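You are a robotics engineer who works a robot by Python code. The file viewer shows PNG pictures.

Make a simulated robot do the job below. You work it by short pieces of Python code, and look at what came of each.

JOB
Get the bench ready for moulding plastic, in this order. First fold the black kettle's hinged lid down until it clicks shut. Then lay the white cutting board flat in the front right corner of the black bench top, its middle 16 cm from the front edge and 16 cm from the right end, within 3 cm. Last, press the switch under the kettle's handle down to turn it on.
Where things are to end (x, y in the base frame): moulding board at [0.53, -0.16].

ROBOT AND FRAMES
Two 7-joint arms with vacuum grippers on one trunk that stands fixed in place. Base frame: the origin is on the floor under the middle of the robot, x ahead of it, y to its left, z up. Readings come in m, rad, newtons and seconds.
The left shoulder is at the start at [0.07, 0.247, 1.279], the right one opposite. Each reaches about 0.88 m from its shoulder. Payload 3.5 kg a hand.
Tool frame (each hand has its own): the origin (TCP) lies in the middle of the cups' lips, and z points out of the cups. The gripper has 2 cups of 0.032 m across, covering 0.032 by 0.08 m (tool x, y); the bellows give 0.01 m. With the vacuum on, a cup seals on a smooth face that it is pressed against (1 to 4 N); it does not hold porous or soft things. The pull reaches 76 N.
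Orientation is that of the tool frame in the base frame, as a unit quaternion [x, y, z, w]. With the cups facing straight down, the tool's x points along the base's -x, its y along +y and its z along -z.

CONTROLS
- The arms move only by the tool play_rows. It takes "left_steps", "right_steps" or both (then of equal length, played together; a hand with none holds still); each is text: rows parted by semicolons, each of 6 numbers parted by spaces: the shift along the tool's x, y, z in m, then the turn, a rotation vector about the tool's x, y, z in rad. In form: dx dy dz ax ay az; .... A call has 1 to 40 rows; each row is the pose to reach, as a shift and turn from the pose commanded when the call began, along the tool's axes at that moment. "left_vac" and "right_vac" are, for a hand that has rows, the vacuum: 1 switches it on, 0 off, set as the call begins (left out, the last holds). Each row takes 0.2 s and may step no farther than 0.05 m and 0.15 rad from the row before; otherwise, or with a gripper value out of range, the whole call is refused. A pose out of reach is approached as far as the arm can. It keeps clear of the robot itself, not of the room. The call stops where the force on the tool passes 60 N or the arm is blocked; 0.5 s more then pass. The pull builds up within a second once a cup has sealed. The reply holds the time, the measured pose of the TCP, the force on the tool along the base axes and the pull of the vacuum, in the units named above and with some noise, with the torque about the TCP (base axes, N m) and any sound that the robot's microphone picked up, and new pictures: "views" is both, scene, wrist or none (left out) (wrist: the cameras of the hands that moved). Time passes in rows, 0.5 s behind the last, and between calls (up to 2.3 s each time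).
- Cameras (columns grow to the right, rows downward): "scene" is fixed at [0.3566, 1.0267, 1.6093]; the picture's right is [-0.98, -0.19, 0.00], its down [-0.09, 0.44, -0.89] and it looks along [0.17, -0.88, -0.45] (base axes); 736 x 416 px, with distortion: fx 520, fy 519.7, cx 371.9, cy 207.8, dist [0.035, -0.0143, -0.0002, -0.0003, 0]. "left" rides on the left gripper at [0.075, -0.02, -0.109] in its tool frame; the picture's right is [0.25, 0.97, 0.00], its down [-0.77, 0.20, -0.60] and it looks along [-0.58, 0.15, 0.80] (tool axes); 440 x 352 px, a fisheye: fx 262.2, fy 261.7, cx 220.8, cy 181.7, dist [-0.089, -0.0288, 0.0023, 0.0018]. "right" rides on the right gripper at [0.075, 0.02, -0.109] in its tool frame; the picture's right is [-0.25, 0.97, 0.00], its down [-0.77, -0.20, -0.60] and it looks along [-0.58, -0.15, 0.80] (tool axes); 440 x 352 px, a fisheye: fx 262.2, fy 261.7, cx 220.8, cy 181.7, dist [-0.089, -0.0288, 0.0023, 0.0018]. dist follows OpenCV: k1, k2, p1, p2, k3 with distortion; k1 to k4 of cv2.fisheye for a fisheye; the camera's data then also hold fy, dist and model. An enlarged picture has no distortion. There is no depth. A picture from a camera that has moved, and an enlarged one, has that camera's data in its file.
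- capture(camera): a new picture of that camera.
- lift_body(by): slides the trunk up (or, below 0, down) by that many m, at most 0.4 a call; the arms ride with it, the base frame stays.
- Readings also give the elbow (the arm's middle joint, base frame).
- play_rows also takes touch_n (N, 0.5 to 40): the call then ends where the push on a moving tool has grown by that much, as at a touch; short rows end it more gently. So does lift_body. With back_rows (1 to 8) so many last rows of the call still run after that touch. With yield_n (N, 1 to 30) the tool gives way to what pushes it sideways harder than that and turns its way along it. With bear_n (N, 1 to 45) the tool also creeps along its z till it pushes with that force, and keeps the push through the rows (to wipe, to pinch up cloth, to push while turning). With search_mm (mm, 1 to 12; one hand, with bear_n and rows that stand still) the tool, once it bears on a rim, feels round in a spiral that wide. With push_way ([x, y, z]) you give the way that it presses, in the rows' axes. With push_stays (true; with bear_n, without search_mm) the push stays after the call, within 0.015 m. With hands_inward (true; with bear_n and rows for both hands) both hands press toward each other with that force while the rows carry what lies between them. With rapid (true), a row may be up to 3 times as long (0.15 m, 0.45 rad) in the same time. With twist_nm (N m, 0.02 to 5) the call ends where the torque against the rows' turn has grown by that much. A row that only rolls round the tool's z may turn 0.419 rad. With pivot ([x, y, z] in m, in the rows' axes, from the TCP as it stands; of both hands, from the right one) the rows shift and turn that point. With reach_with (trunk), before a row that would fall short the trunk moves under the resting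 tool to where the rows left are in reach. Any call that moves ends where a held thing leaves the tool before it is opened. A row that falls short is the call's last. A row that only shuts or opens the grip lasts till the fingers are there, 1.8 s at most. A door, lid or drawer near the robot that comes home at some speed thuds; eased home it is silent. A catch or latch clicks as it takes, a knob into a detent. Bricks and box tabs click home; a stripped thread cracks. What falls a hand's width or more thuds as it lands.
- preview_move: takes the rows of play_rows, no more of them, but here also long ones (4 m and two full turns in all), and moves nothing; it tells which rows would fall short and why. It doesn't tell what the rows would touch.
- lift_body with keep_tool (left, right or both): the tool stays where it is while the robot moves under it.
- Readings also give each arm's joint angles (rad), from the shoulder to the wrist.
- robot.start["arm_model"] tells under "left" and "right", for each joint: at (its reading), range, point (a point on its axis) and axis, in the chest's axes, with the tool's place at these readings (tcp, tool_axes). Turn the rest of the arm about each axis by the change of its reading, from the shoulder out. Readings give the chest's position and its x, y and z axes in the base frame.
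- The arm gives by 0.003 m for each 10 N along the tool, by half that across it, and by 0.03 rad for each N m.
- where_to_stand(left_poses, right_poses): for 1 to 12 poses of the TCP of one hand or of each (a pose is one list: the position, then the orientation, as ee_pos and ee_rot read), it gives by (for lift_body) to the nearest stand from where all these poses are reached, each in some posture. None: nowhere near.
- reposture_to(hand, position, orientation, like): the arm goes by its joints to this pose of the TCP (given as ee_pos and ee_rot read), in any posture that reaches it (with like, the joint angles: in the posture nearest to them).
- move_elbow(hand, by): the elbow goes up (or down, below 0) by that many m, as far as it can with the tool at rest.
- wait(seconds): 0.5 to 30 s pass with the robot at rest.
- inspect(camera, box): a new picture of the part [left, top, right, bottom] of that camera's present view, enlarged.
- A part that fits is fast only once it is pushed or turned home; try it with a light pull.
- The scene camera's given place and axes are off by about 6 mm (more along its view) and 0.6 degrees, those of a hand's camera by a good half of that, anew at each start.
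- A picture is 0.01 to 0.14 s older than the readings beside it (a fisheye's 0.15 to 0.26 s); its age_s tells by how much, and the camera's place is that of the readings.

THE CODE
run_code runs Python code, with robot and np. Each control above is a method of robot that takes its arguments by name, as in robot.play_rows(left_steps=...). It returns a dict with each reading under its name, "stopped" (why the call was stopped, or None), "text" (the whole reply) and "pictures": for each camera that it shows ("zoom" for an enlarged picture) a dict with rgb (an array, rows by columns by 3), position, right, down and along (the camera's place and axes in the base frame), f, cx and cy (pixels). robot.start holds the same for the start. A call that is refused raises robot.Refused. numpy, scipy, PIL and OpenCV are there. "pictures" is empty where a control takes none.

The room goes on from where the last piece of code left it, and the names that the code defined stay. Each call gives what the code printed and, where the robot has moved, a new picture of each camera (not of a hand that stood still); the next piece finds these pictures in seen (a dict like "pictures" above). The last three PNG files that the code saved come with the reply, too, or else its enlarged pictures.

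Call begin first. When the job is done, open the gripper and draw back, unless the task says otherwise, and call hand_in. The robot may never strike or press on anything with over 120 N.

Request:
begin()

```text
The code runs in /workdir/runs/start0.
clock: 0.0
left_ee_pos: [0.4566, -0.0431, 1.2716]
left_ee_rot: [0.0, 1.0, 0.0, 0.0]
left_force: [-0.5, 0.2, -0.6]
left_wrist_torque: [-0.01, 0.0, -0.02]
left_pull: 0.0
left_joint angles: [2.653, -0.122, 0.892, 1.613, 0.623, -1.035, 0.307]
left_elbow: [0.2492, 0.1778, 1.5786]
right_ee_pos: [0.385, -0.509, 1.2489]
right_ee_rot: [0.0, 1.0, 0.0, 0.0]
right_force: [0.4, -0.3, -0.2]
right_wrist_torque: [-0.01, -0.01, 0.02]
right_pull: 0.1
right_joint angles: [2.735, 0.003, -0.972, 1.934, -0.545, -0.892, -0.492]
right_elbow: [0.228, -0.2748, 1.5992]
trunk travel left (down, up): [-0.775, 0.065]
chest position: [0.0007, 0.0005, 1.2788]
chest axes: [[1.0, 0.0002, -0.0001], [-0.0002, 1.0, 0.0002], [0.0001, -0.0002, 1.0]]
at 0 s; pictures: scene, right, left
```

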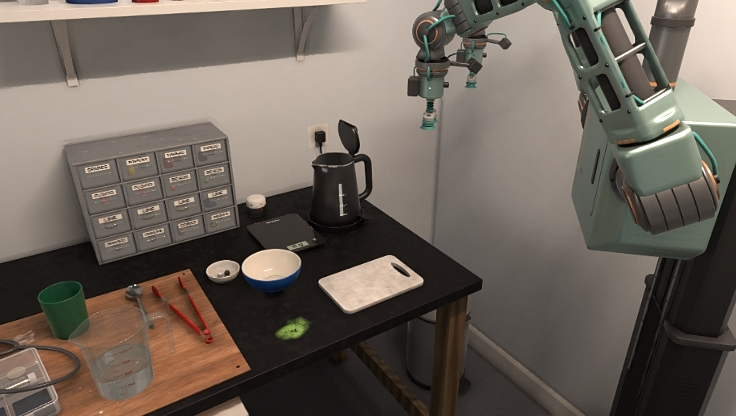

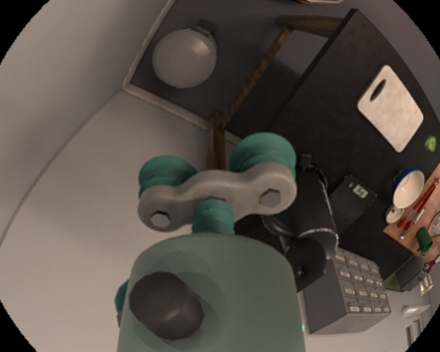

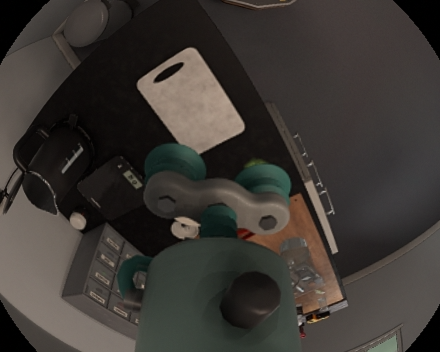

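```python
print(robot.start.keys())
for k,v in robot.start.items():
    if k not in('pictures','text'): print(k, v)
for c,p in robot.start['pictures'].items():
    print(c, {k:(v if k!='rgb' else v.shape) for k,v in p.items()})
r=robot.inspect(camera='scene', box=[280,105,400,245])
print(r['text'])
print({k:(v if k!='rgb' else v.shape) for k,v in r['pictures']['zoom'].items()})
r=robot.inspect(camera='scene', box=[290,200,500,330])
```

```text
dict_keys(['stopped', 'text', 'clock', 'left_ee_pos', 'left_ee_rot', 'left_force', 'left_wrist_torque', 'left_pull', 'left_joint angles', 'left_elbow', 'right_ee_pos', 'right_ee_rot', 'right_force', 'right_wrist_torque', 'right_pull', 'right_joint angles', 'right_elbow', 'trunk travel left (down, up)', 'chest position', 'chest axes', 'pictures', 'arm_model'])
stopped None
clock 0.0
left_ee_pos [0.4566, -0.0431, 1.2716]
left_ee_rot [0.0, 1.0, 0.0, 0.0]
left_force [-0.5, 0.2, -0.6]
left_wrist_torque [-0.01, 0.0, -0.02]
left_pull 0.0
left_joint angles [2.653, -0.122, 0.892, 1.613, 0.623, -1.035, 0.307]
left_elbow [0.2492, 0.1778, 1.5786]
right_ee_pos [0.385, -0.509, 1.2489]
right_ee_rot [0.0, 1.0, 0.0, 0.0]
right_force [0.4, -0.3, -0.2]
right_wrist_torque [-0.01, -0.01, 0.02]
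right_pull 0.1
right_joint angles [2.735, 0.003, -0.972, 1.934, -0.545, -0.892, -0.492]
right_elbow [0.228, -0.2748, 1.5992]
trunk travel left (down, up) [-0.775, 0.065]
chest position [0.0007, 0.0005, 1.2788]
chest axes [[1.0, 0.0002, -0.0001], [-0.0002, 1.0, 0.0002], [0.0001, -0.0002, 1.0]]
arm_model {'left': {'at': [2.65238, -0.12305, 0.89256, 1.61181, 0.62291, -1.03515, 0.30735], 'range': [[-1.15192, 2.96706], [-0.40143, 2.56563], [-2.56563, 2.56563], [0.03491, 2.51327], [-1.46608, 1.46608], [-2.00713, 2.00713], [-3.00197, 3.00197]], 'point': [[0.0698, 0.1744, 0.0], [0.0698, 0.2469, 0.0], [0.1198, 0.2338, 0.0939], [0.2522, 0.1792, 0.3012], [0.3927, -0.0221, 0.2218], [0.4563, -0.0423, 0.1821], [0.4563, -0.0423, 0.1271]], 'axis': [[0.0, -1.0, 0.0002], [-0.8828, 0.0001, 0.4698], [-0.4663, 0.1225, -0.8761], [0.7236, 0.6226, -0.298], [0.4868, -0.1541, 0.8598], [-0.3022, -0.9532, 0.0002], [0.0003, 0.0001, 1.0]], 'slides': [False, False, False, False, False, False, False], 'tcp': [0.4563, -0.0423, -0.0079], 'tool_axes': [[-1.0, -0.0003, 0.0003], [-0.0003, 1.0, -0.0001], [-0.0003, -0.0001, -1.0]]}, 'right': {'at': [2.73493, 0.00419, -0.97215, 1.9333, -0.54489, -0.89204, -0.49148], 'range': [[-1.15192, 2.96706], [-0.40143, 2.56563], [-2.56563, 2.56563], [0.03491, 2.51327], [-1.46608, 1.46608], [-2.00713, 2.00713], [-3.00197, 3.00197]], 'point': [[0.0698, -0.174, 0.0001], [0.0698, -0.2465, 0.0001], [0.1122, -0.2469, 0.0986], [0.2272, -0.2736, 0.3212], [0.332, -0.4802, 0.2079], [0.3854, -0.5088, 0.1592], [0.3854, -0.5087, 0.1042]], 'axis': [[0.0, -1.0, 0.0002], [0.9185, -0.0001, -0.3955], [0.3955, -0.004, 0.9185], [0.7597, 0.5634, -0.3247], [-0.5529, 0.2967, -0.7787], [-0.4722, -0.8815, -0.0006], [0.0007, 0.0004, -1.0]], 'slides': [False, False, False, False, False, False, False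], 'tcp': [0.3855, -0.5087, -0.0308], 'tool_axes': [[-1.0, 0.0003, -0.0007], [0.0003, 1.0, 0.0004], [0.0007, 0.0004, -1.0]]}}
scene {'position': array([0.3566, 1.0267, 1.6093]), 'right': array([-0.9812, -0.193 ,  0.    ]), 'down': array([-0.0863,  0.4384, -0.8946]), 'along': array([ 0.1727, -0.8778, -0.4468]), 'f': 520.0, 'cx': 371.9, 'cy': 207.8, 'fy': 519.7, 'dist': array([ 0.035 , -0.0143, -0.0002, -0.0003,  0.    ]), 'model': 'radial', 'age_s': 0.028, 'rgb': (416, 736, 3)}
right {'position': array([ 0.31  , -0.4889,  1.3559]), 'right': array([2.530e-01, 9.675e-01, 3.000e-04]), 'down': array([ 0.7704, -0.2016,  0.6048]), 'along': array([ 0.5852, -0.1528, -0.7963]), 'f': 262.2, 'cx': 220.8, 'cy': 181.7, 'fy': 261.7, 'dist': array([-0.089 , -0.0288,  0.0023,  0.0018]), 'model': 'fisheye', 'age_s': 0.216, 'rgb': (352, 440, 3)}
left {'position': array([ 0.3804, -0.0627,  1.3809]), 'right': array([-0.2534,  0.9674,  0.001 ]), 'down': array([0.7712, 0.2014, 0.6038]), 'along': array([ 0.584 ,  0.1538, -0.797 ]), 'f': 262.2, 'cx': 220.8, 'cy': 181.7, 'fy': 261.7, 'dist': array([-0.089 , -0.0288,  0.0023,  0.0018]), 'model': 'fisheye', 'age_s': 0.238, 'rgb': (352, 440, 3)}
2.97 times; it has an f, cx and cy of its own
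{'position': array([0.3566, 1.0267, 1.6093]), 'right': array([-0.9812, -0.193 ,  0.    ]), 'down': array([-0.0863,  0.4384, -0.8946]), 'along': array([ 0.1727, -0.8778, -0.4468]), 'f': 1546.4, 'cx': 462.5, 'cy': 305.3, 'age_s': 0.028, 'rgb': (416, 736, 3)}
at 0 s; pictures: 002_zoom.png, 003_zoom.png
```

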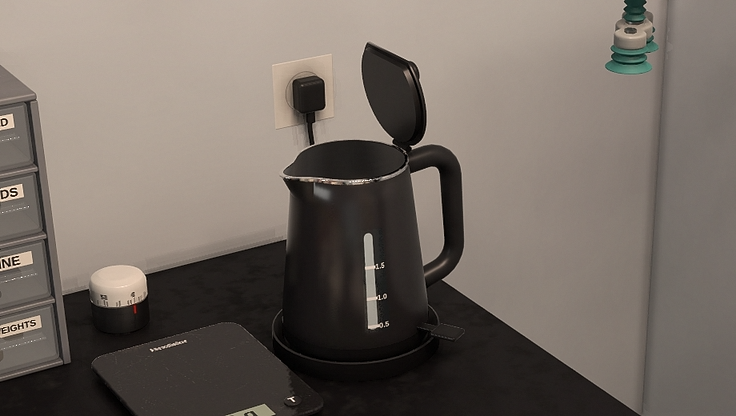

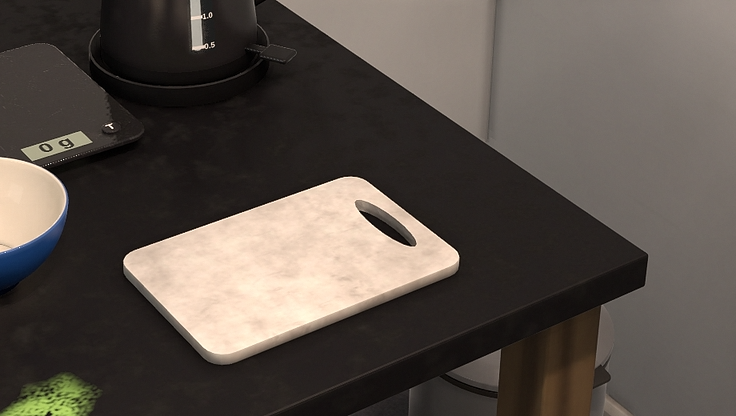

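```python
import cv2, pickle
from PIL import Image, ImageDraw
from scipy.spatial.transform import Rotation as Rot
np.set_printoptions(precision=4, suppress=True)
def ray(p,u,v):
    fy=p.get('fy',p['f'])
    K=np.array([[p['f'],0,p['cx']],[0,fy,p['cy']],[0,0,1.]])
    pt=np.array([[[u,v]]],float)
    m=p.get('model')
    if m=='fisheye': x,y=cv2.fisheye.undistortPoints(pt,K,np.array(p['dist'],float))[0,0]
    elif m=='radial': x,y=cv2.undistortPoints(pt,K,np.array(p['dist'],float))[0,0]
    else: x,y=(u-p['cx'])/p['f'],(v-p['cy'])/fy
    d=x*np.array(p['right'])+y*np.array(p['down'])+np.array(p['along'])
    return np.array(p['position'],float), d/np.linalg.norm(d)
def proj(p,X):
    X=np.atleast_2d(X).astype(float)-p['position']
    c=np.stack([X@p['right'],X@p['down'],X@p['along']],1)
    fy=p.get('fy',p['f'])
    K=np.array([[p['f'],0,p['cx']],[0,fy,p['cy']],[0,0,1.]])
    m=p.get('model')
    if m=='fisheye':
        r=np.hypot(c[:,0],c[:,1]); th=np.arctan2(r,c[:,2]); k=p['dist']
        td=th*(1+k[0]*th**2+k[1]*th**4+k[2]*th**6+k[3]*th**8)
        return np.stack([p['f']*td*c[:,0]/r+p['cx'],fy*td*c[:,1]/r+p['cy']],1)
    if m=='radial': return cv2.projectPoints(c[None],np.zeros(3),np.zeros(3),K,np.array(p['dist'],float))[0][:,0]
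    return np.stack([p['f']*c[:,0]/c[:,2]+p['cx'],fy*c[:,1]/c[:,2]+p['cy']],1)
def tri(*obs):
    A=np.zeros((3,3));b=np.zeros(3);rs=[]
    for p,u,v in obs:
        o,d=ray(p,u,v);M=np.eye(3)-np.outer(d,d);A+=M;b+=M@o;rs.append((o,M))
    X=np.linalg.solve(A,b)
    return X,np.array([np.linalg.norm(M@(X-o)) for o,M in rs])
def onz(p,u,v,z):
    o,d=ray(p,u,v);return o+d*(z-o[2])/d[2]
def save(p,name,gamma=1.0,scale=1):
    a=(255*(p['rgb']/255.)**gamma).astype(np.uint8)
    im=Image.fromarray(a)
    if scale!=1: im=im.resize((int(im.width*scale),int(im.height*scale)),Image.BICUBIC)
    im.save(name)
def zoom(cam,box,name=None,gamma=0.7,scale=1):
    p=robot.inspect(camera=cam,box=list(box))['pictures']['zoom']
    if name: save(p,name,gamma,scale)
    return p
S0=robot.start['pictures']
zL1=zoom('left',[0,100,130,235],'a.png',0.55,2)
zL2=zoom('left',[120,0,270,165],'b.png',0.7,2)
zR1=zoom('right',[250,135,400,300],'c.png',0.55,2)
print(zL1['rgb'].shape)
```

```text
(440, 440, 3)
at 0 s; pictures: a.png, b.png, c.png
```

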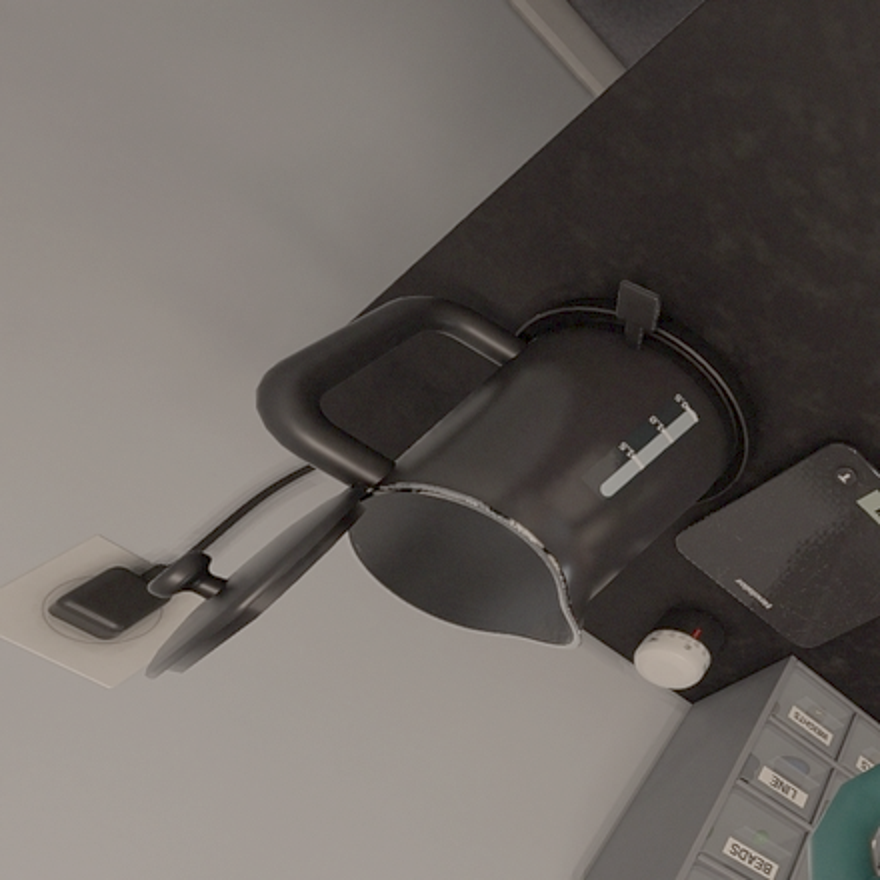

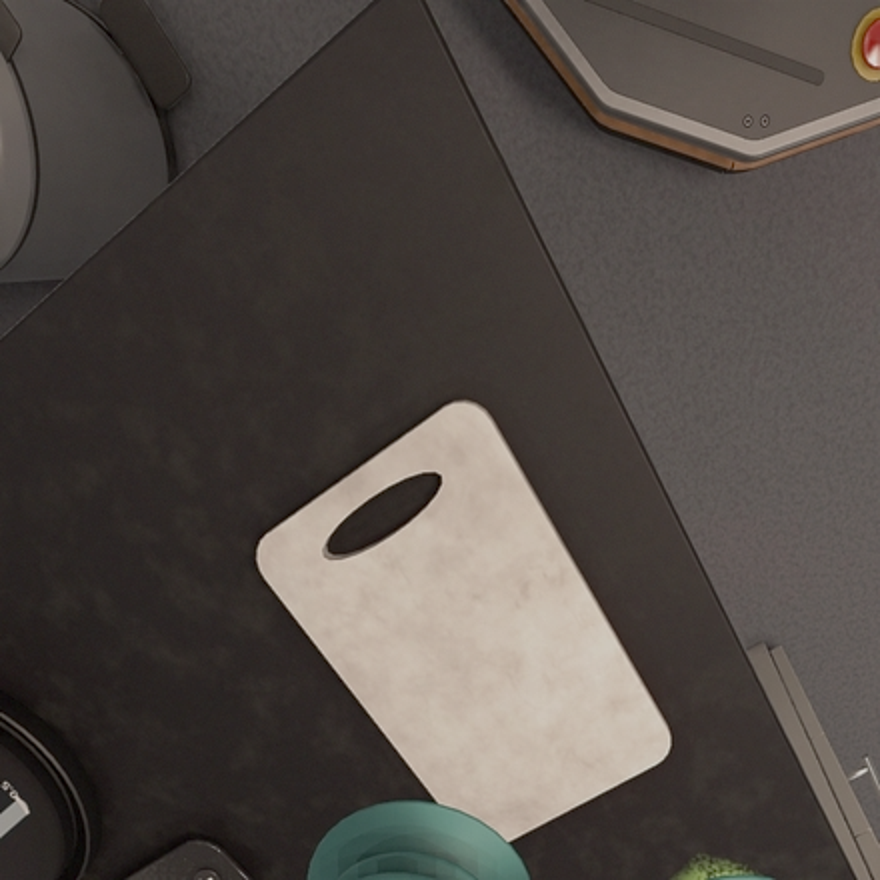

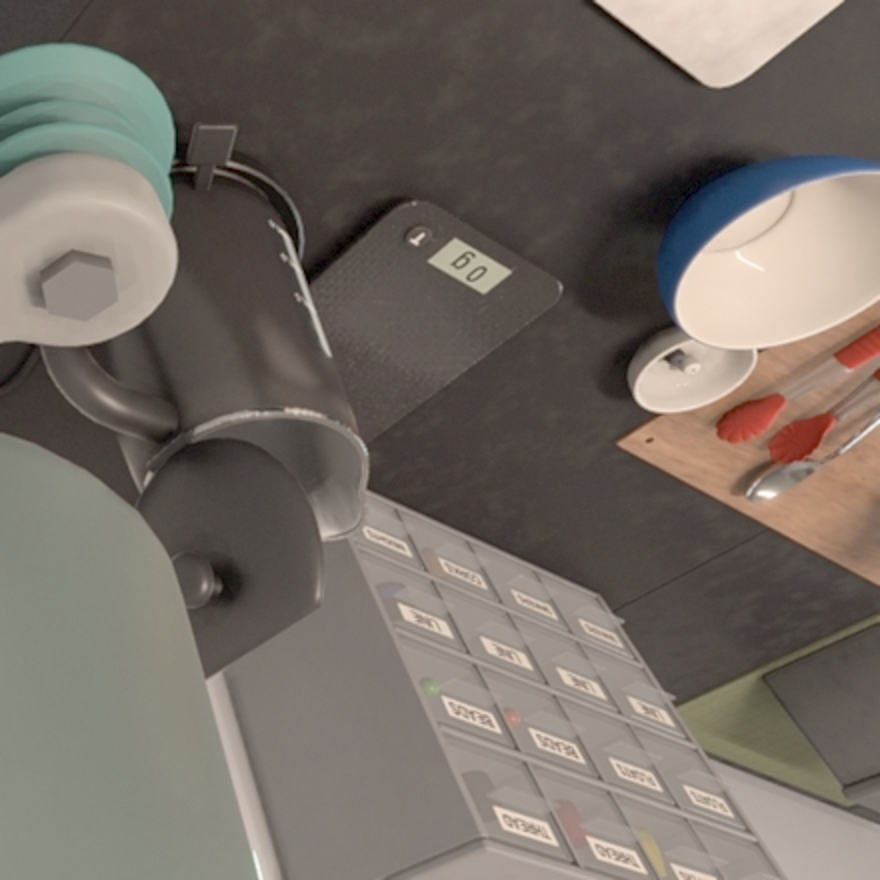

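```python
zS1=zoom('scene',[290,112,410,180],'a.png',0.6,1.5)
zS2=zoom('scene',[290,175,410,243],'b.png',0.6,1.5)
zS3=zoom('scene',[310,230,490,332],'c.png',0.8,1.5)
for z in (zS1,zS2,zS3): print(z['f'],z['cx'],z['cy'])
```

```text
3183.9 501.8 586.1
3183.9 501.8 200.5
2124.2 253.3 -90.7
at 0 s; pictures: a.png, b.png, c.png
```

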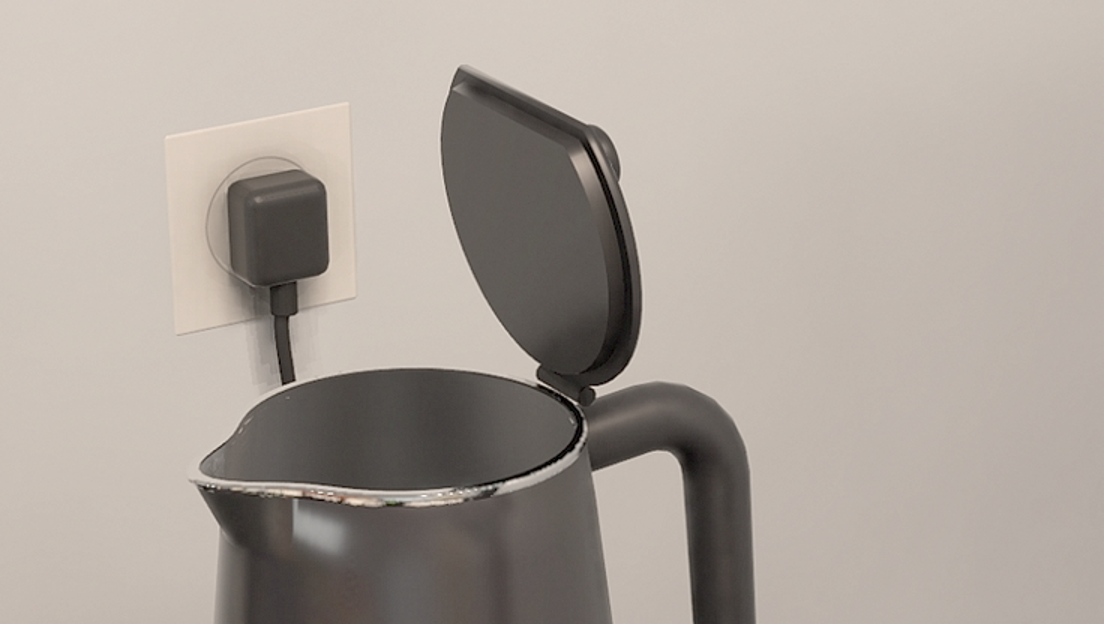

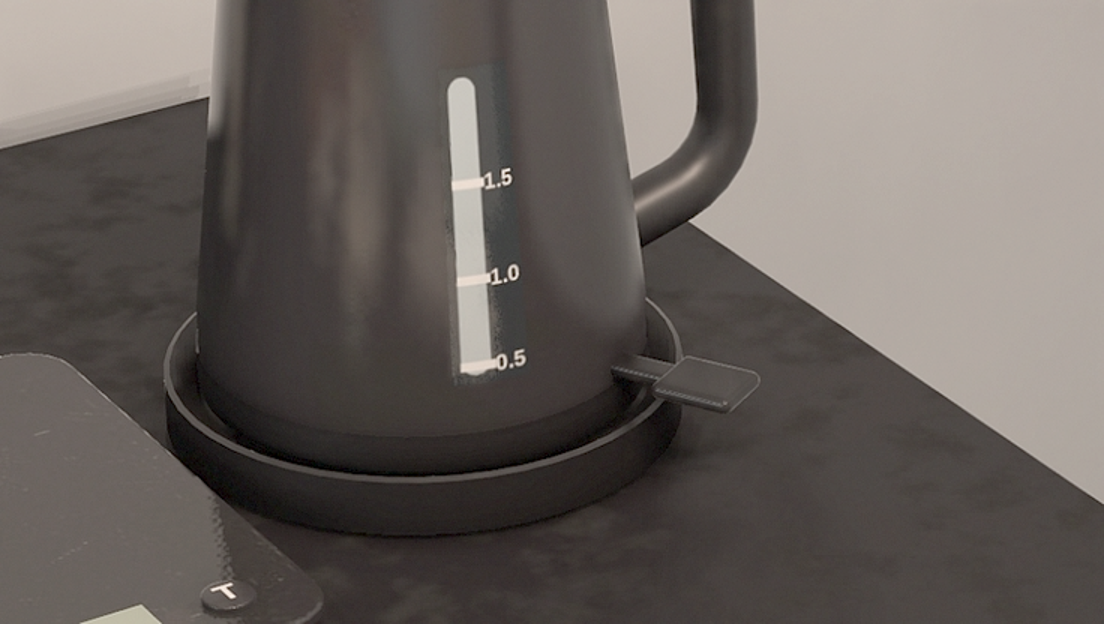

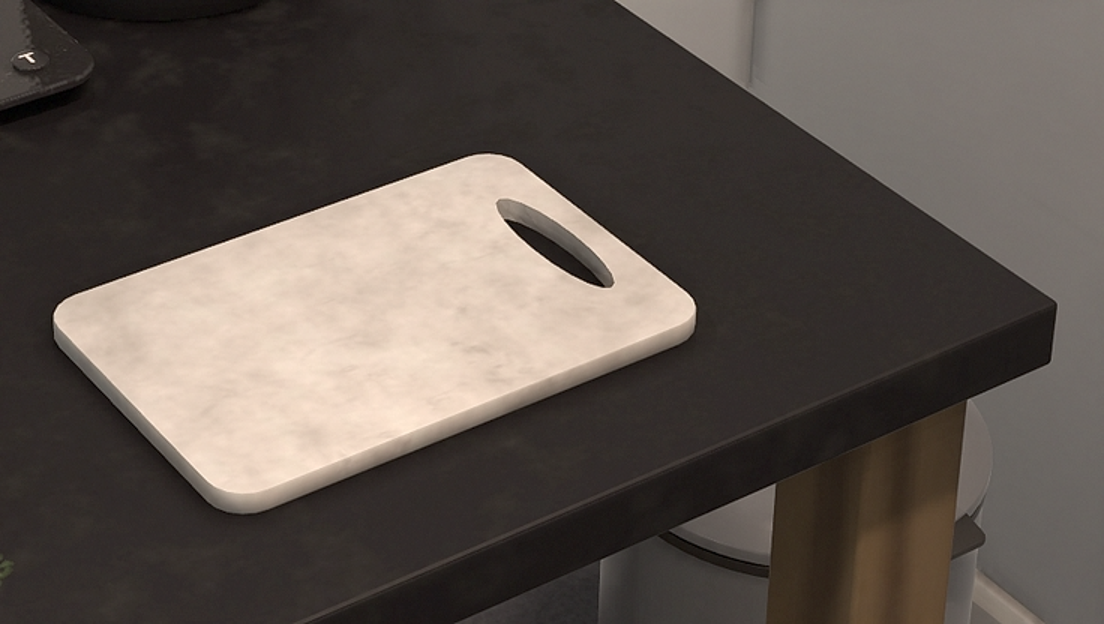

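```python
def o(p,u,v,s): return (p,(u+.5)/s-.5,(v+.5)/s-.5)
print('switch',tri(o(zS2,706,380,1.5),o(zL1,638,303,2),o(zR1,212,145,2)))
print('T',tri(o(zS2,226,592,1.5),o(zL1,846,477,2),o(zR1,418,238,2)))
print('spout',tri(o(zS1,192,476,1.5),o(zL1,577,644,2),o(zR1,357,536,2)))
print('hinge',tri(o(zS1,566,385,1.5),o(zL1,362,492,2),o(zR1,152,475,2)))
print('hinge near',tri(o(zS1,588,396,1.5),o(zR1,170,447,2)))
print('lid near corner',tri(o(zS1,583,128,1.5),o(zR1,320,603,2)))
print('knob',tri(o(zS1,600,155,1.5),o(zL1,178,572,2),o(zR1,190,580,2)))
print('corner',tri(o(zS3,1056,303,1.5),(S0['right'],355,9)))
print('hole a',tri(o(zS3,499,201,1.5),o(zL2,324,553,2)))
print('hole b',tri(o(zS3,612,284,1.5),o(zL2,441,477,2)))
print('c1',tri(o(zS3,490,154,1.5),o(zL2,257,553,2)))
print('c2',tri(o(zS3,694,312,1.5),o(zL2,466,402,2)))
print('c3',tri(o(zS3,238,492,1.5),o(zL2,669,752,2)))
```

```text
switch (array([ 0.6574, -0.3722,  0.8644]), array([0.0093, 0.0099, 0.0066]))
T (array([ 0.7838, -0.2345,  0.8469]), array([0.0078, 0.0094, 0.0068]))
spout (array([ 0.8188, -0.3453,  1.0373]), array([0.0078, 0.0107, 0.0083]))
hinge (array([ 0.7247, -0.4493,  1.0363]), array([0.0131, 0.0176, 0.0151]))
hinge near (array([ 0.707 , -0.4482,  1.0404]), array([0.006, 0.006]))
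lid near corner (array([ 0.6956, -0.4103,  1.143 ]), array([0.0018, 0.0018]))
knob (array([ 0.7086, -0.4509,  1.1171]), array([0.0097, 0.0123, 0.0067]))
corner (array([ 0.2979, -0.1701,  0.8145]), array([0.0072, 0.0072]))
hole a (array([ 0.5438, -0.1679,  0.8405]), array([0.0068, 0.0068]))
hole b (array([ 0.4874, -0.111 ,  0.8411]), array([0.0083, 0.0083]))
c1 (array([ 0.5533, -0.2036,  0.8422]), array([0.0062, 0.0062]))
c2 (array([ 0.451 , -0.1049,  0.8348]), array([0.0079, 0.0079]))
c3 (array([0.6103, 0.0558, 0.8397]), array([0.007, 0.007]))
at 0 s; pictures: none, as the robot has not moved
```

```python
zG=zoom('scene',[350,0,590,140],'a.png',0.8,1.5)
zW=zoom('scene',[180,0,420,136],'b.png',0.8,1.5)
print(proj(zG,robot.start['left_ee_pos'])*1.5,proj(zG,robot.start['right_ee_pos'])*1.5, zG['f']*1.5, np.dot(np.array(robot.start['left_ee_pos'])-zG['position'],zG['along']))
print('socket',tri(o(zS1,347,103,1.5),o(zL1,112,688,2)),tri(o(zS1,356,297,1.5),o(zL1,100,536,2)))
for uv in [(311,186),(236,204),(0,263),(482,279),(250,378),(368,200)]:
    print(uv,onz(S0['scene'],*uv,0.825))
```

```text
[[343.2706 556.3728]] [[528.3243 382.2111]] 2327.55 1.1072248
socket (array([ 0.7989, -0.4959,  1.1214]), array([0.0042, 0.0042])) (array([ 0.8398, -0.6404,  0.9959]), array([0.0019, 0.0019]))
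(311, 186) [ 0.9145 -0.6473  0.825 ]
(236, 204) [ 1.121 -0.453  0.825]
(0, 263) [1.5975 0.0171 0.825 ]
(482, 279) [ 0.2926 -0.1566  0.825 ]
(250, 378) [0.7532 0.2937 0.825 ]
(368, 200) [ 0.6848 -0.5712  0.825 ]
at 0 s; pictures: a.png, b.png
```

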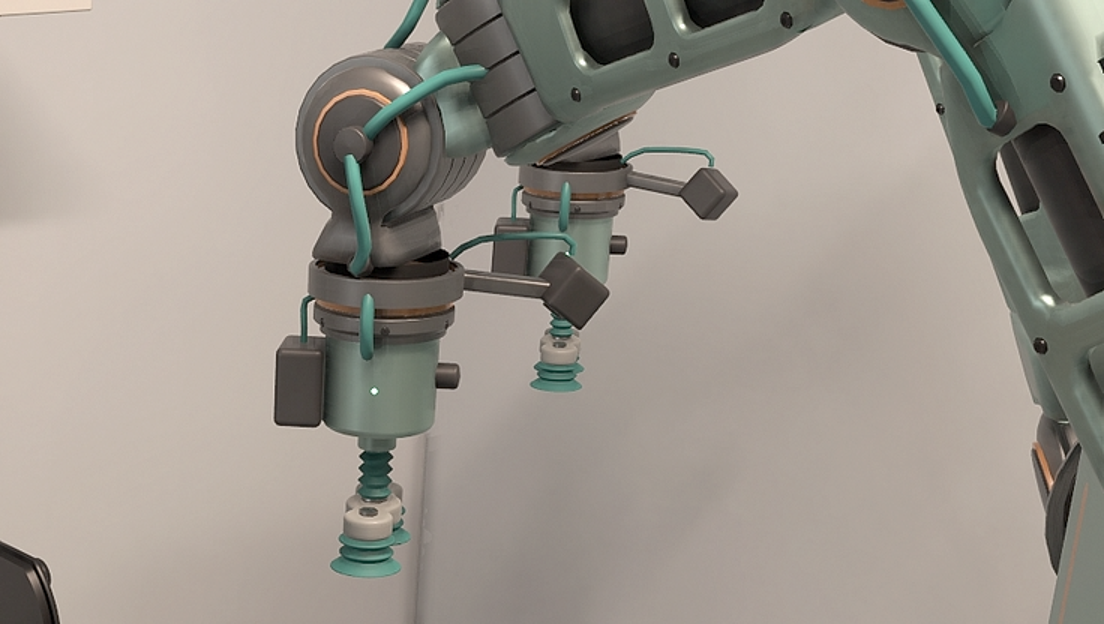

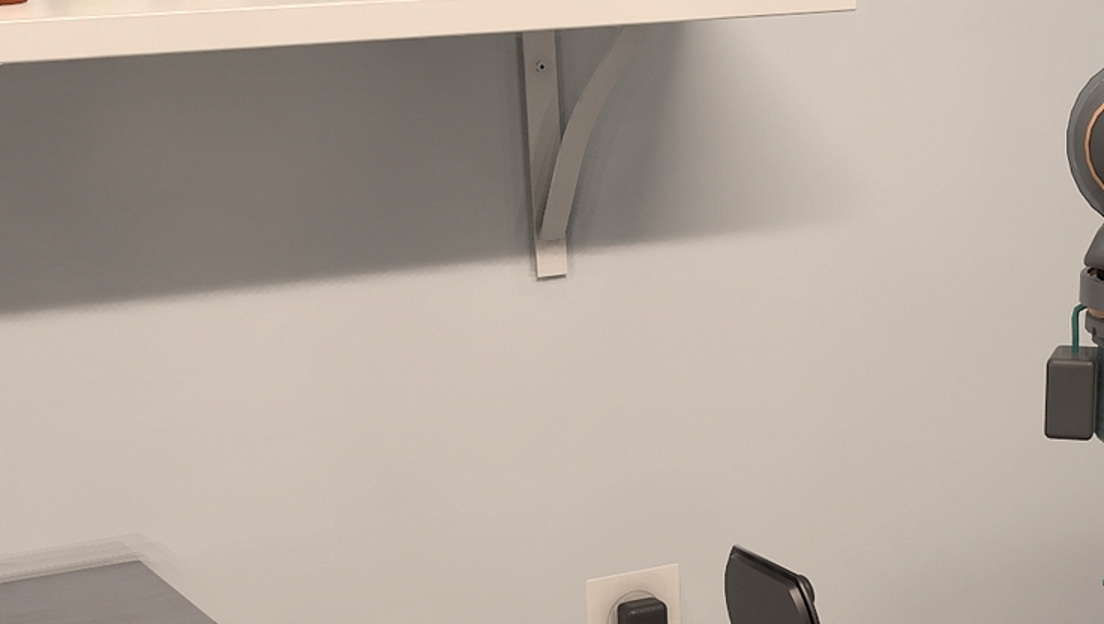

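```python
ST=dict(robot.start)
def upd(r):
    for k,v in r.items():
        if k not in('pictures',): ST[k]=v
    return r
def pose(h): return np.array(ST[h+'_ee_pos']),Rot.from_quat(ST[h+'_ee_rot'])
RD=Rot.from_quat([0,1,0,0])
def down(yaw,pitch=0):
    # yaw about base z (deg); pitch: tool z leans toward the yawed +x
    return Rot.from_euler('z',yaw,degrees=True)*Rot.from_euler('y',-pitch,degrees=True)*RD
def rows_for(h,wps,step=0.03,astep=0.1,hold=0):
    p0,R0=pose(h);rows=[];pp,Rp=p0,R0
    for p,R in wps:
        p=np.array(p,float);R=Rp if R is None else R
        dr=(Rp.inv()*R).as_rotvec()
        n=max(1,int(np.ceil(max(np.linalg.norm(p-pp)/step,np.linalg.norm(dr)/astep)-1e-6)))
        for i in range(1,n+1):
            pi=pp+(p-pp)*i/n;Ri=Rp*Rot.from_rotvec(dr*i/n)
            rows.append(np.r_[R0.inv().apply(pi-p0),(R0.inv()*Ri).as_rotvec()])
        pp,Rp=p,R
    rows+= [rows[-1]]*hold
    return '; '.join(' '.join('%.5f'%x for x in r) for r in rows)
def rep(r,h):
    print('t',r['clock'],'stopped',r['stopped'],'pos',r[h+'_ee_pos'],'rot',r[h+'_ee_rot'],'F',r[h+'_force'],'T',r[h+'_wrist_torque'],'pull',r[h+'_pull'],'elbow',r[h+'_elbow'])
    ex={k:v for k,v in r.items() if k not in robot.start}
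    if ex: print('  extra',ex)
def go(h,wps,step=0.03,astep=0.1,hold=0,**kw):
    r=robot.play_rows(**{h+'_steps':rows_for(h,wps,step,astep,hold)},**kw);upd(r);rep(r,h);return r
def prev(h,wps,step=0.045,astep=0.14):
    r=robot.preview_move(**{h+'_steps':rows_for(h,wps,step,astep)});print(r['text']);return r
def onplane(p,u,v,P,n):
    o_,d=ray(p,u,v);return o_+d*np.dot(np.array(P)-o_,n)/np.dot(d,n)
nw=np.array([-0.697,0.717,0])
print('bracket bottom',onplane(S0['scene'],300,60,[0.9145,-0.647,0],nw))
for dep in (0.15,0.2,0.25,0.3): print(dep,onplane(S0['scene'],365,3,np.array([0.9145,-0.647,0])+dep*nw,nw))
prev('right',[([0.56,-0.55,1.25],down(0))])
prev('right',[([0.56,-0.55,1.25],down(-20)),([0.60,-0.28,1.25],down(20))])
```

```text
bracket bottom [ 0.9237 -0.638   1.2794]
0.15 [ 0.706  -0.6405  1.4563]
0.2 [ 0.6938 -0.5826  1.4616]
0.25 [ 0.6817 -0.5247  1.4669]
0.3 [ 0.6696 -0.4667  1.4722]
every row is in reach
every row is in reach
at 0 s; pictures: scene
```

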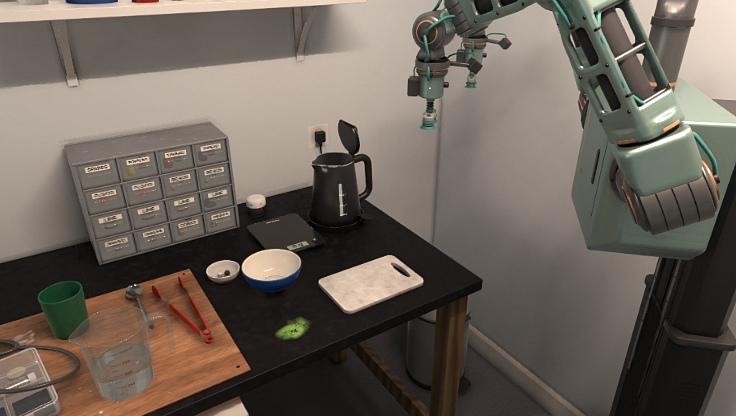

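```python
r=go('right',[([0.53,-0.57,1.18],down(-5))],hold=2)
V1=robot.capture(camera='right')['pictures']['right']
K=np.array([[0.765,-0.40,1.0],[0.66,-0.37,0.865],[0.72,-0.45,1.15]])
print(proj(V1,K))
def zoomat(cam,X,half,name=None,gamma=0.6,scale=2):
    p=robot.capture(camera=cam)['pictures'][cam]
    u,v=proj(p,X)[0];H,W=p['rgb'].shape[:2]
    hx=half if cam!='scene' else half*736/416
    b=[int(max(0,u-hx)),int(max(0,v-half)),int(min(W,u+hx)),int(min(H,v+half))]
    return zoom(cam,b,name,gamma,scale)
A1=zoomat('right',[0.735,-0.43,1.08],55,'a.png')
A2=zoomat('right',[0.69,-0.36,0.89],45,'b.png')
```

```text
t 1.9 stopped None pos [0.5302, -0.5691, 1.1794] rot [0.043, 0.999, 0.0, 0.001] F [-1.1, -0.7, 0.4] T [-0.01, 0.0, 0.01] pull 0.0 elbow [0.3087, -0.3763, 1.5139]
  extra {'left_mean force': [-0.37, -0.42, 0.22], 'right_mean force': [0.35, -0.21, 0.13], "right joints allow a turn about the tool's z of": [4.363, -3.316]}
[[363.9401 193.5445]
 [344.6509 102.0866]
 [373.4364 259.5585]]
at 2 s; pictures: scene, right, a.png, b.png
```

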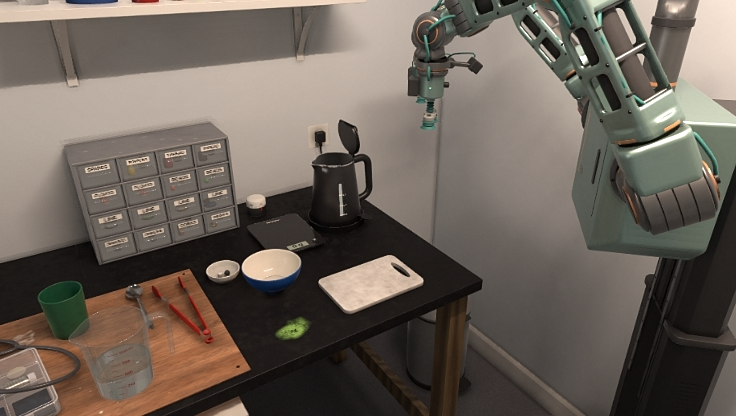

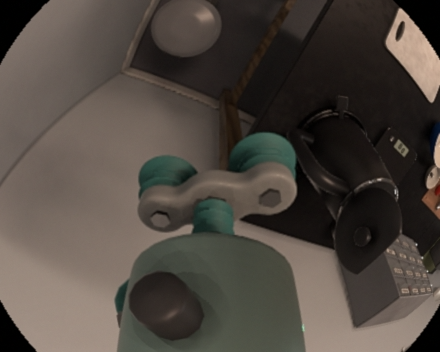

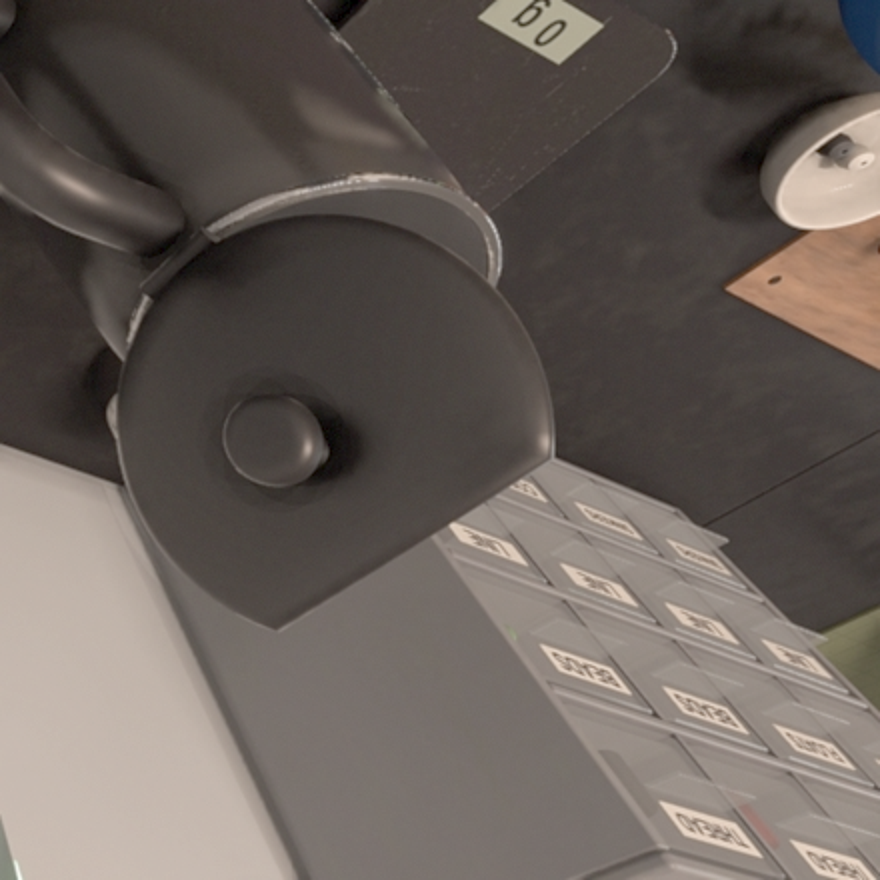

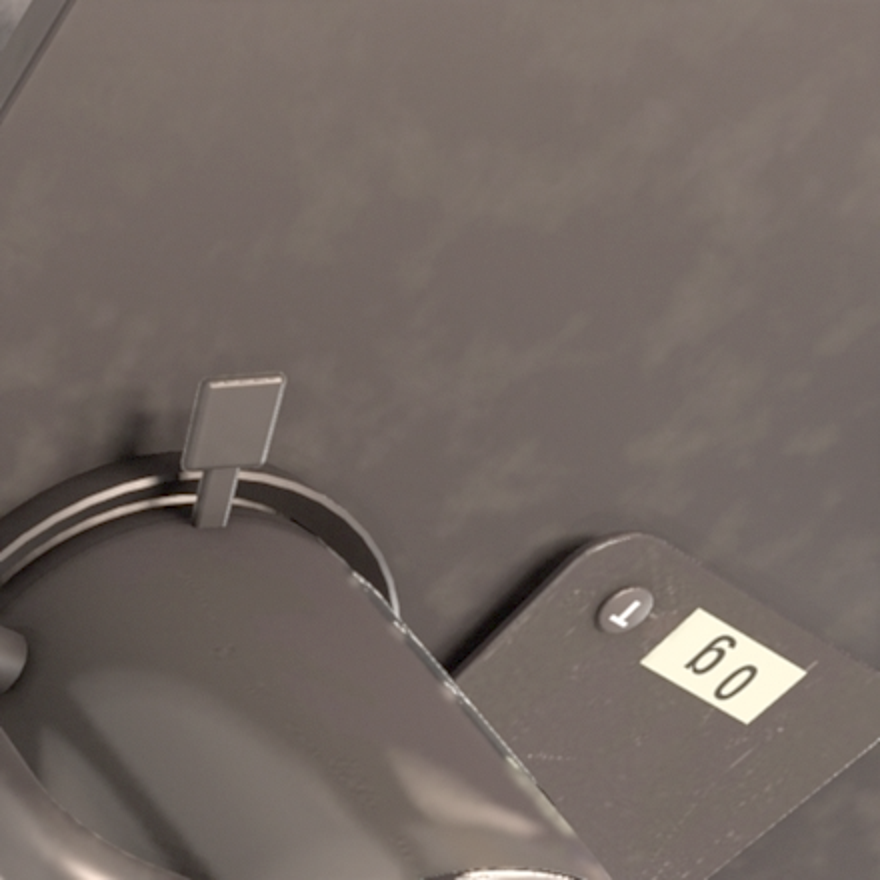

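```python
r=go('left',[([0.42,0.20,1.27],None)],step=0.04)
r=go('right',[([0.53,-0.40,1.18],down(5)),([0.60,-0.27,1.18],down(20))],hold=2)
V2=robot.capture(camera='right')['pictures']['right']
B1=zoomat('right',[0.735,-0.43,1.08],60,'a.png')
B2=zoomat('right',[0.70,-0.32,0.87],45,'b.png')
B3=zoom('right',[130,0,330,150],'c.png',0.7,2)
```

```text
t 3.9 stopped None pos [0.4194, 0.1986, 1.2706] rot [0.0, 1.0, 0.0, 0.0] F [0.0, 0.4, -0.4] T [0.01, 0.0, 0.01] pull 0.2 elbow [0.178, 0.3517, 1.6044]
  extra {"left joints allow a turn about the tool's z of": [2.967, -3.142]}
t 7.0 stopped None pos [0.6008, -0.271, 1.1795] rot [-0.171, 0.985, -0.001, -0.002] F [0.8, -0.5, -0.1] T [0.03, -0.05, -0.02] pull 0.1 elbow [0.3215, -0.2102, 1.5296]
  extra {'left_mean force': [-0.03, 0.25, -0.09], 'right_mean force': [0.05, 0.09, 0.1], "right joints allow a turn about the tool's z of": [4.014, -2.618]}
at 7 s; pictures: scene, right, left, a.png, b.png, c.png
```

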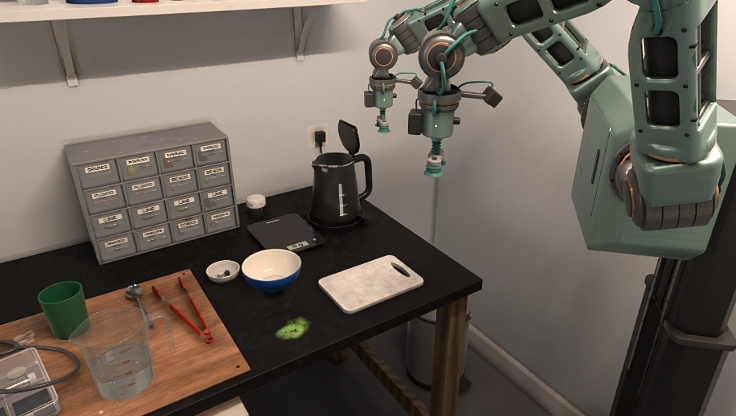

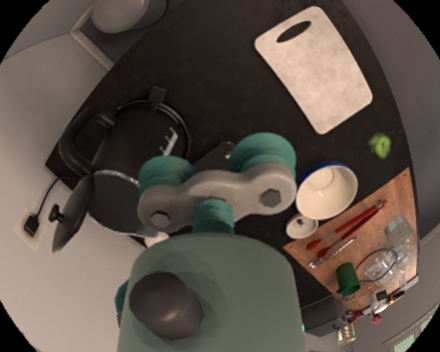

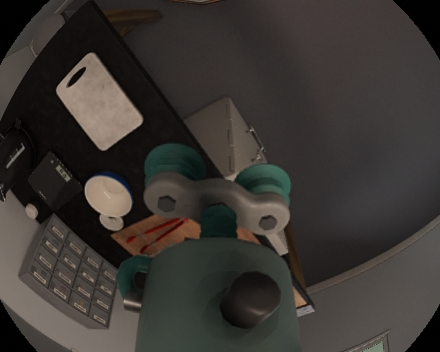

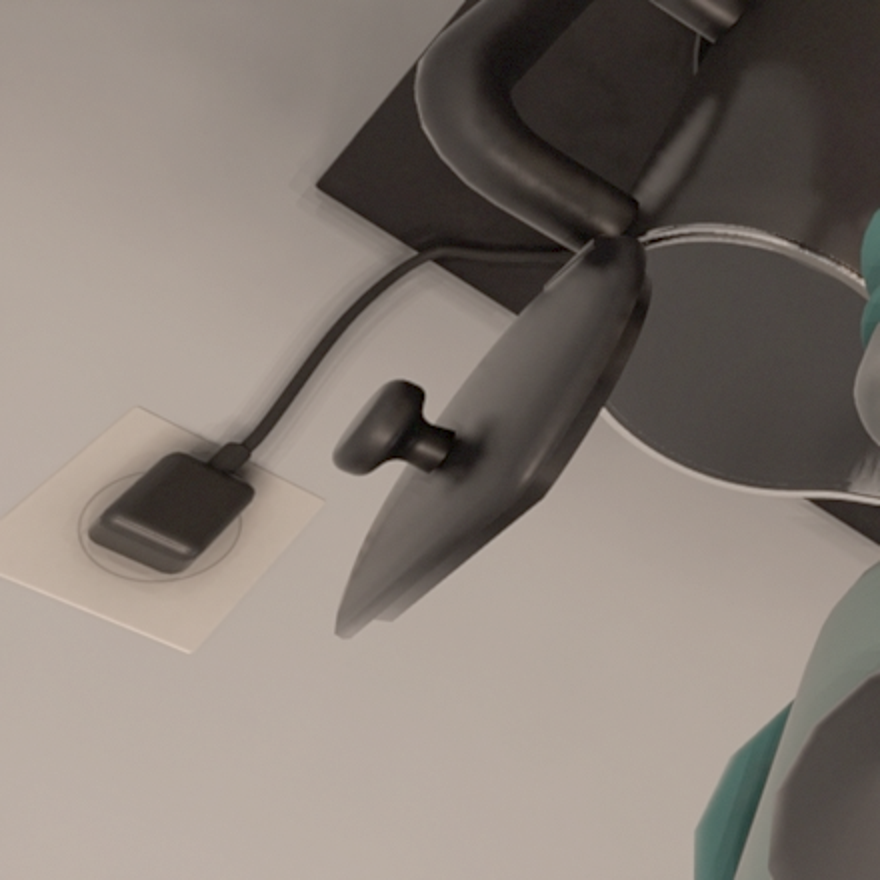

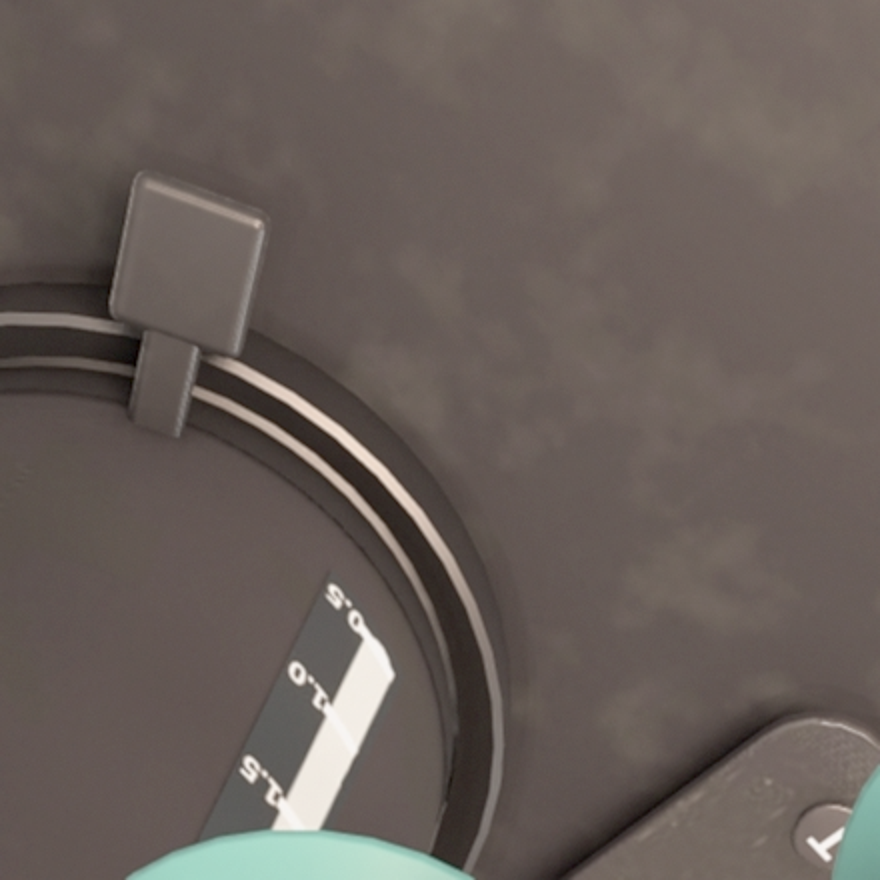

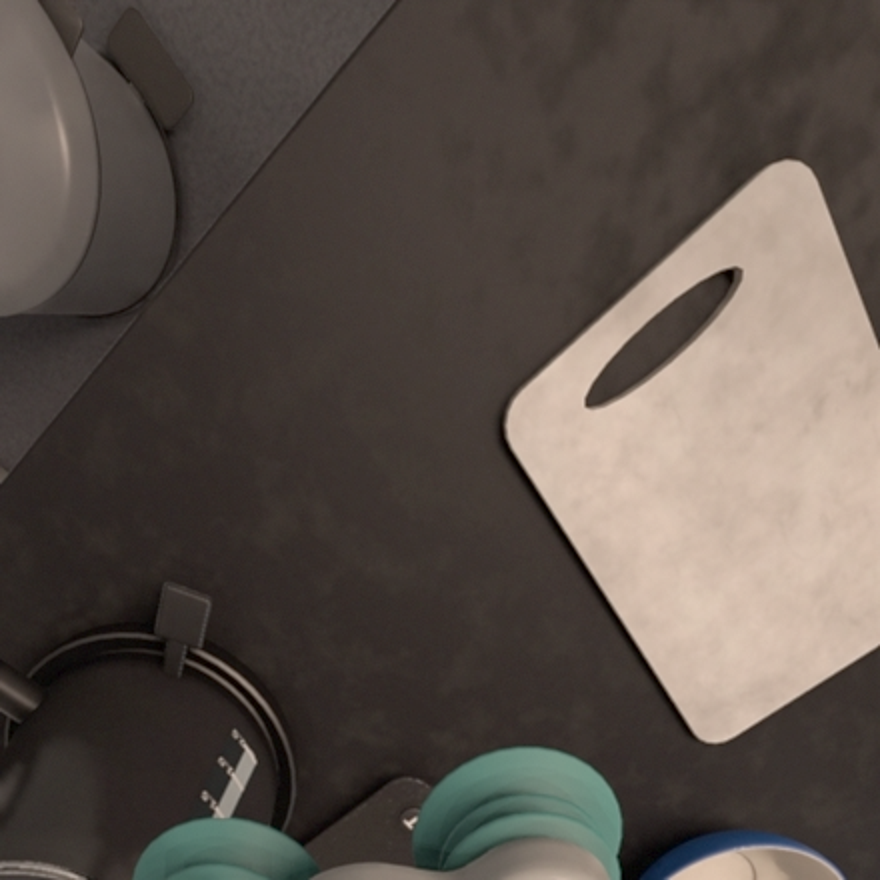

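```python
from scipy.optimize import least_squares
OB={}
def add(name,*obs):
    OB.setdefault(name,[])
    for cam,p,u,v,s in obs: OB[name].append((cam,)+o(p,u,v,s))
S_,L_,R_='scene','left','right'
add('sw',(S_,zS2,706,380,1.5),(L_,zL1,638,303,2),(R_,zR1,212,145,2),(R_,A2,235,421,2),(R_,B2,190,263,2))
add('sw_o1',(R_,A2,203,378,2),(R_,B2,138,169,2))
add('sw_o2',(R_,A2,287,372,2),(R_,B2,271,211,2))
add('sw_i1',(R_,A2,181,470,2),(R_,B2,108,314,2))
add('sw_i2',(R_,A2,264,467,2),(R_,B2,242,357,2))
add('lidN',(S_,zS1,585,124,1.5),(R_,zR1,320,603,2),(R_,A1,552,458,2),(R_,B1,542,494,2))
add('lidF',(S_,zS1,465,66,1.5),(R_,A1,276,629,2),(R_,B1,337,634,2),(L_,zL1,148,675,2))
add('knob',(R_,A1,272,440,2),(R_,B1,378,426,2),(L_,zL1,178,572,2))
add('hingeN',(S_,zS1,588,396,1.5),(R_,A1,210,234,2))
add('hingeF',(S_,zS1,543,373,1.5),(R_,A1,146,291,2))
add('T',(S_,zS2,226,592,1.5),(L_,zL1,846,477,2),(R_,zR1,418,238,2),(R_,A2,626,612,2),(R_,B2,826,845,2))
add('sockBR',(S_,zS1,356,297,1.5),(L_,zL1,100,536,2),(R_,B1,137,405,2))
add('sockBL',(S_,zS1,177,334,1.5),(R_,B1,325,499,2))
add('sockTL',(S_,zS1,165,136,1.5),(L_,zL1,112,688,2),(R_,B1,191,653,2))
add('lcd1',(R_,A2,700,608,2),(R_,zR1,456,237,2),(S_,zS2,144,605,1.5))
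add('lcd2',(R_,A2,806,674,2),(R_,zR1,512,270,2),(R_,A1,603,26,2))
add('spout',(S_,zS1,192,476,1.5),(L_,zL1,577,644,2))
add('holeA',(S_,zS3,499,201,1.5),(L_,zL2,324,553,2),(R_,B3,586,405,2))
add('holeB',(S_,zS3,612,284,1.5),(L_,zL2,441,477,2),(R_,B3,741,270,2))
KN=[('scene',)+o(zG,371,553,1.5)+(np.array(robot.start['left_ee_pos']),),('scene',)+o(zG,557,383,1.5)+(np.array(robot.start['right_ee_pos']),)]
OB['lcd1']=OB['lcd1'][:2]
CAMS=['scene','left','right']
CAL={c:np.zeros(6) for c in CAMS}
def cor(p,c,cal=None):
    c=(cal or CAL)[c]
    M=np.stack([p['right'],p['down'],p['along']],1)
    M2=M@Rot.from_rotvec(c[3:]).as_matrix()
    q=dict(p);q['position']=p['position']+M@c[:3];q['right'],q['down'],q['along']=M2.T
    return q
def ba(verbose=True):
    global CAL,PT
    names=list(OB)
    X0=np.concatenate([tri(*[ob[1:] for ob in OB[n]])[0] for n in names])
    def res(x,det=False):
        cal={c:x[6*i:6*i+6] for i,c in enumerate(CAMS)};out=[];D={}
        for i,n in enumerate(names):
            X=x[18+3*i:21+3*i];D[n]=[]
            for c,p,u,v in OB[n]:
                o_,d=ray(cor(p,c,cal),u,v);e=np.cross(d,X-o_);dist=np.linalg.norm(X-o_)
                out.append(e/(0.0008+0.001*dist));D[n].append(round(np.linalg.norm(e)*1000,1))
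        for c,p,u,v,X in KN:
            o_,d=ray(cor(p,c,cal),u,v);out.append(np.cross(d,X-o_)/0.0012)
        for c in CAMS:
            k=1 if c=='scene' else .55
            out.append(cal[c]/(k*np.array([.005,.005,.008,.008,.008,.008])))
        return D if det else np.concatenate(out)
    s=least_squares(res,np.r_[np.zeros(18),X0],loss='soft_l1',x_scale=0.01)
    CAL={c:s.x[6*i:6*i+6] for i,c in enumerate(CAMS)}
    PT={n:s.x[18+3*i:21+3*i] for i,n in enumerate(names)}
    D=res(s.x,True)
    if verbose:
        for c in CAMS: print(c,CAL[c])
        for n in names: print(n,PT[n],[float(a) for a in D[n]])
ba()
```

```text
scene [-0.0021  0.0022  0.0046  0.0011 -0.0085 -0.0058]
left [-0.0001 -0.0002 -0.0062 -0.0009 -0.0038  0.0007]
right [ 0.0037  0.0012  0.0002 -0.0013  0.0058 -0.0044]
sw [ 0.6631 -0.37    0.8648] [0.4, 1.2, 1.2, 0.6, 0.7]
sw_o1 [ 0.6469 -0.3782  0.8636] [0.7, 0.6]
sw_o2 [ 0.6525 -0.3539  0.8643] [0.0, 0.0]
sw_i1 [ 0.6746 -0.3859  0.8638] [0.6, 0.6]
sw_i2 [ 0.6813 -0.3607  0.8642] [0.2, 0.2]
lidN [ 0.7098 -0.4001  1.1395] [4.0, 1.7, 0.6, 1.6]
lidF [ 0.7625 -0.4595  1.1424] [1.3, 0.6, 0.8, 0.2]
knob [ 0.7162 -0.4493  1.1166] [0.2, 0.5, 0.4]
hingeN [ 0.7162 -0.431   1.0393] [0.3, 0.1]
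hingeF [ 0.7365 -0.4511  1.0384] [0.5, 0.1]
T [ 0.7899 -0.232   0.847 ] [1.2, 0.2, 0.6, 1.3, 1.6]
sockBR [ 0.8749 -0.6946  0.9715] [0.4, 0.7, 0.4]
sockBL [ 0.931  -0.6409  0.9707] [0.0, 0.0]
sockTL [ 0.9315 -0.6411  1.0497] [0.2, 0.5, 0.3]
lcd1 [ 0.796  -0.2062  0.8465] [0.6, 0.7]
lcd2 [ 0.8398 -0.1631  0.8452] [0.6, 1.4, 0.4]
spout [ 0.8262 -0.3436  1.0353] [0.6, 0.2]
holeA [ 0.5516 -0.1732  0.834 ] [0.7, 0.8, 0.5]
holeB [ 0.4943 -0.1156  0.8349] [1.3, 0.9, 0.4]
at 7 s; pictures: none, as the robot has not moved
```

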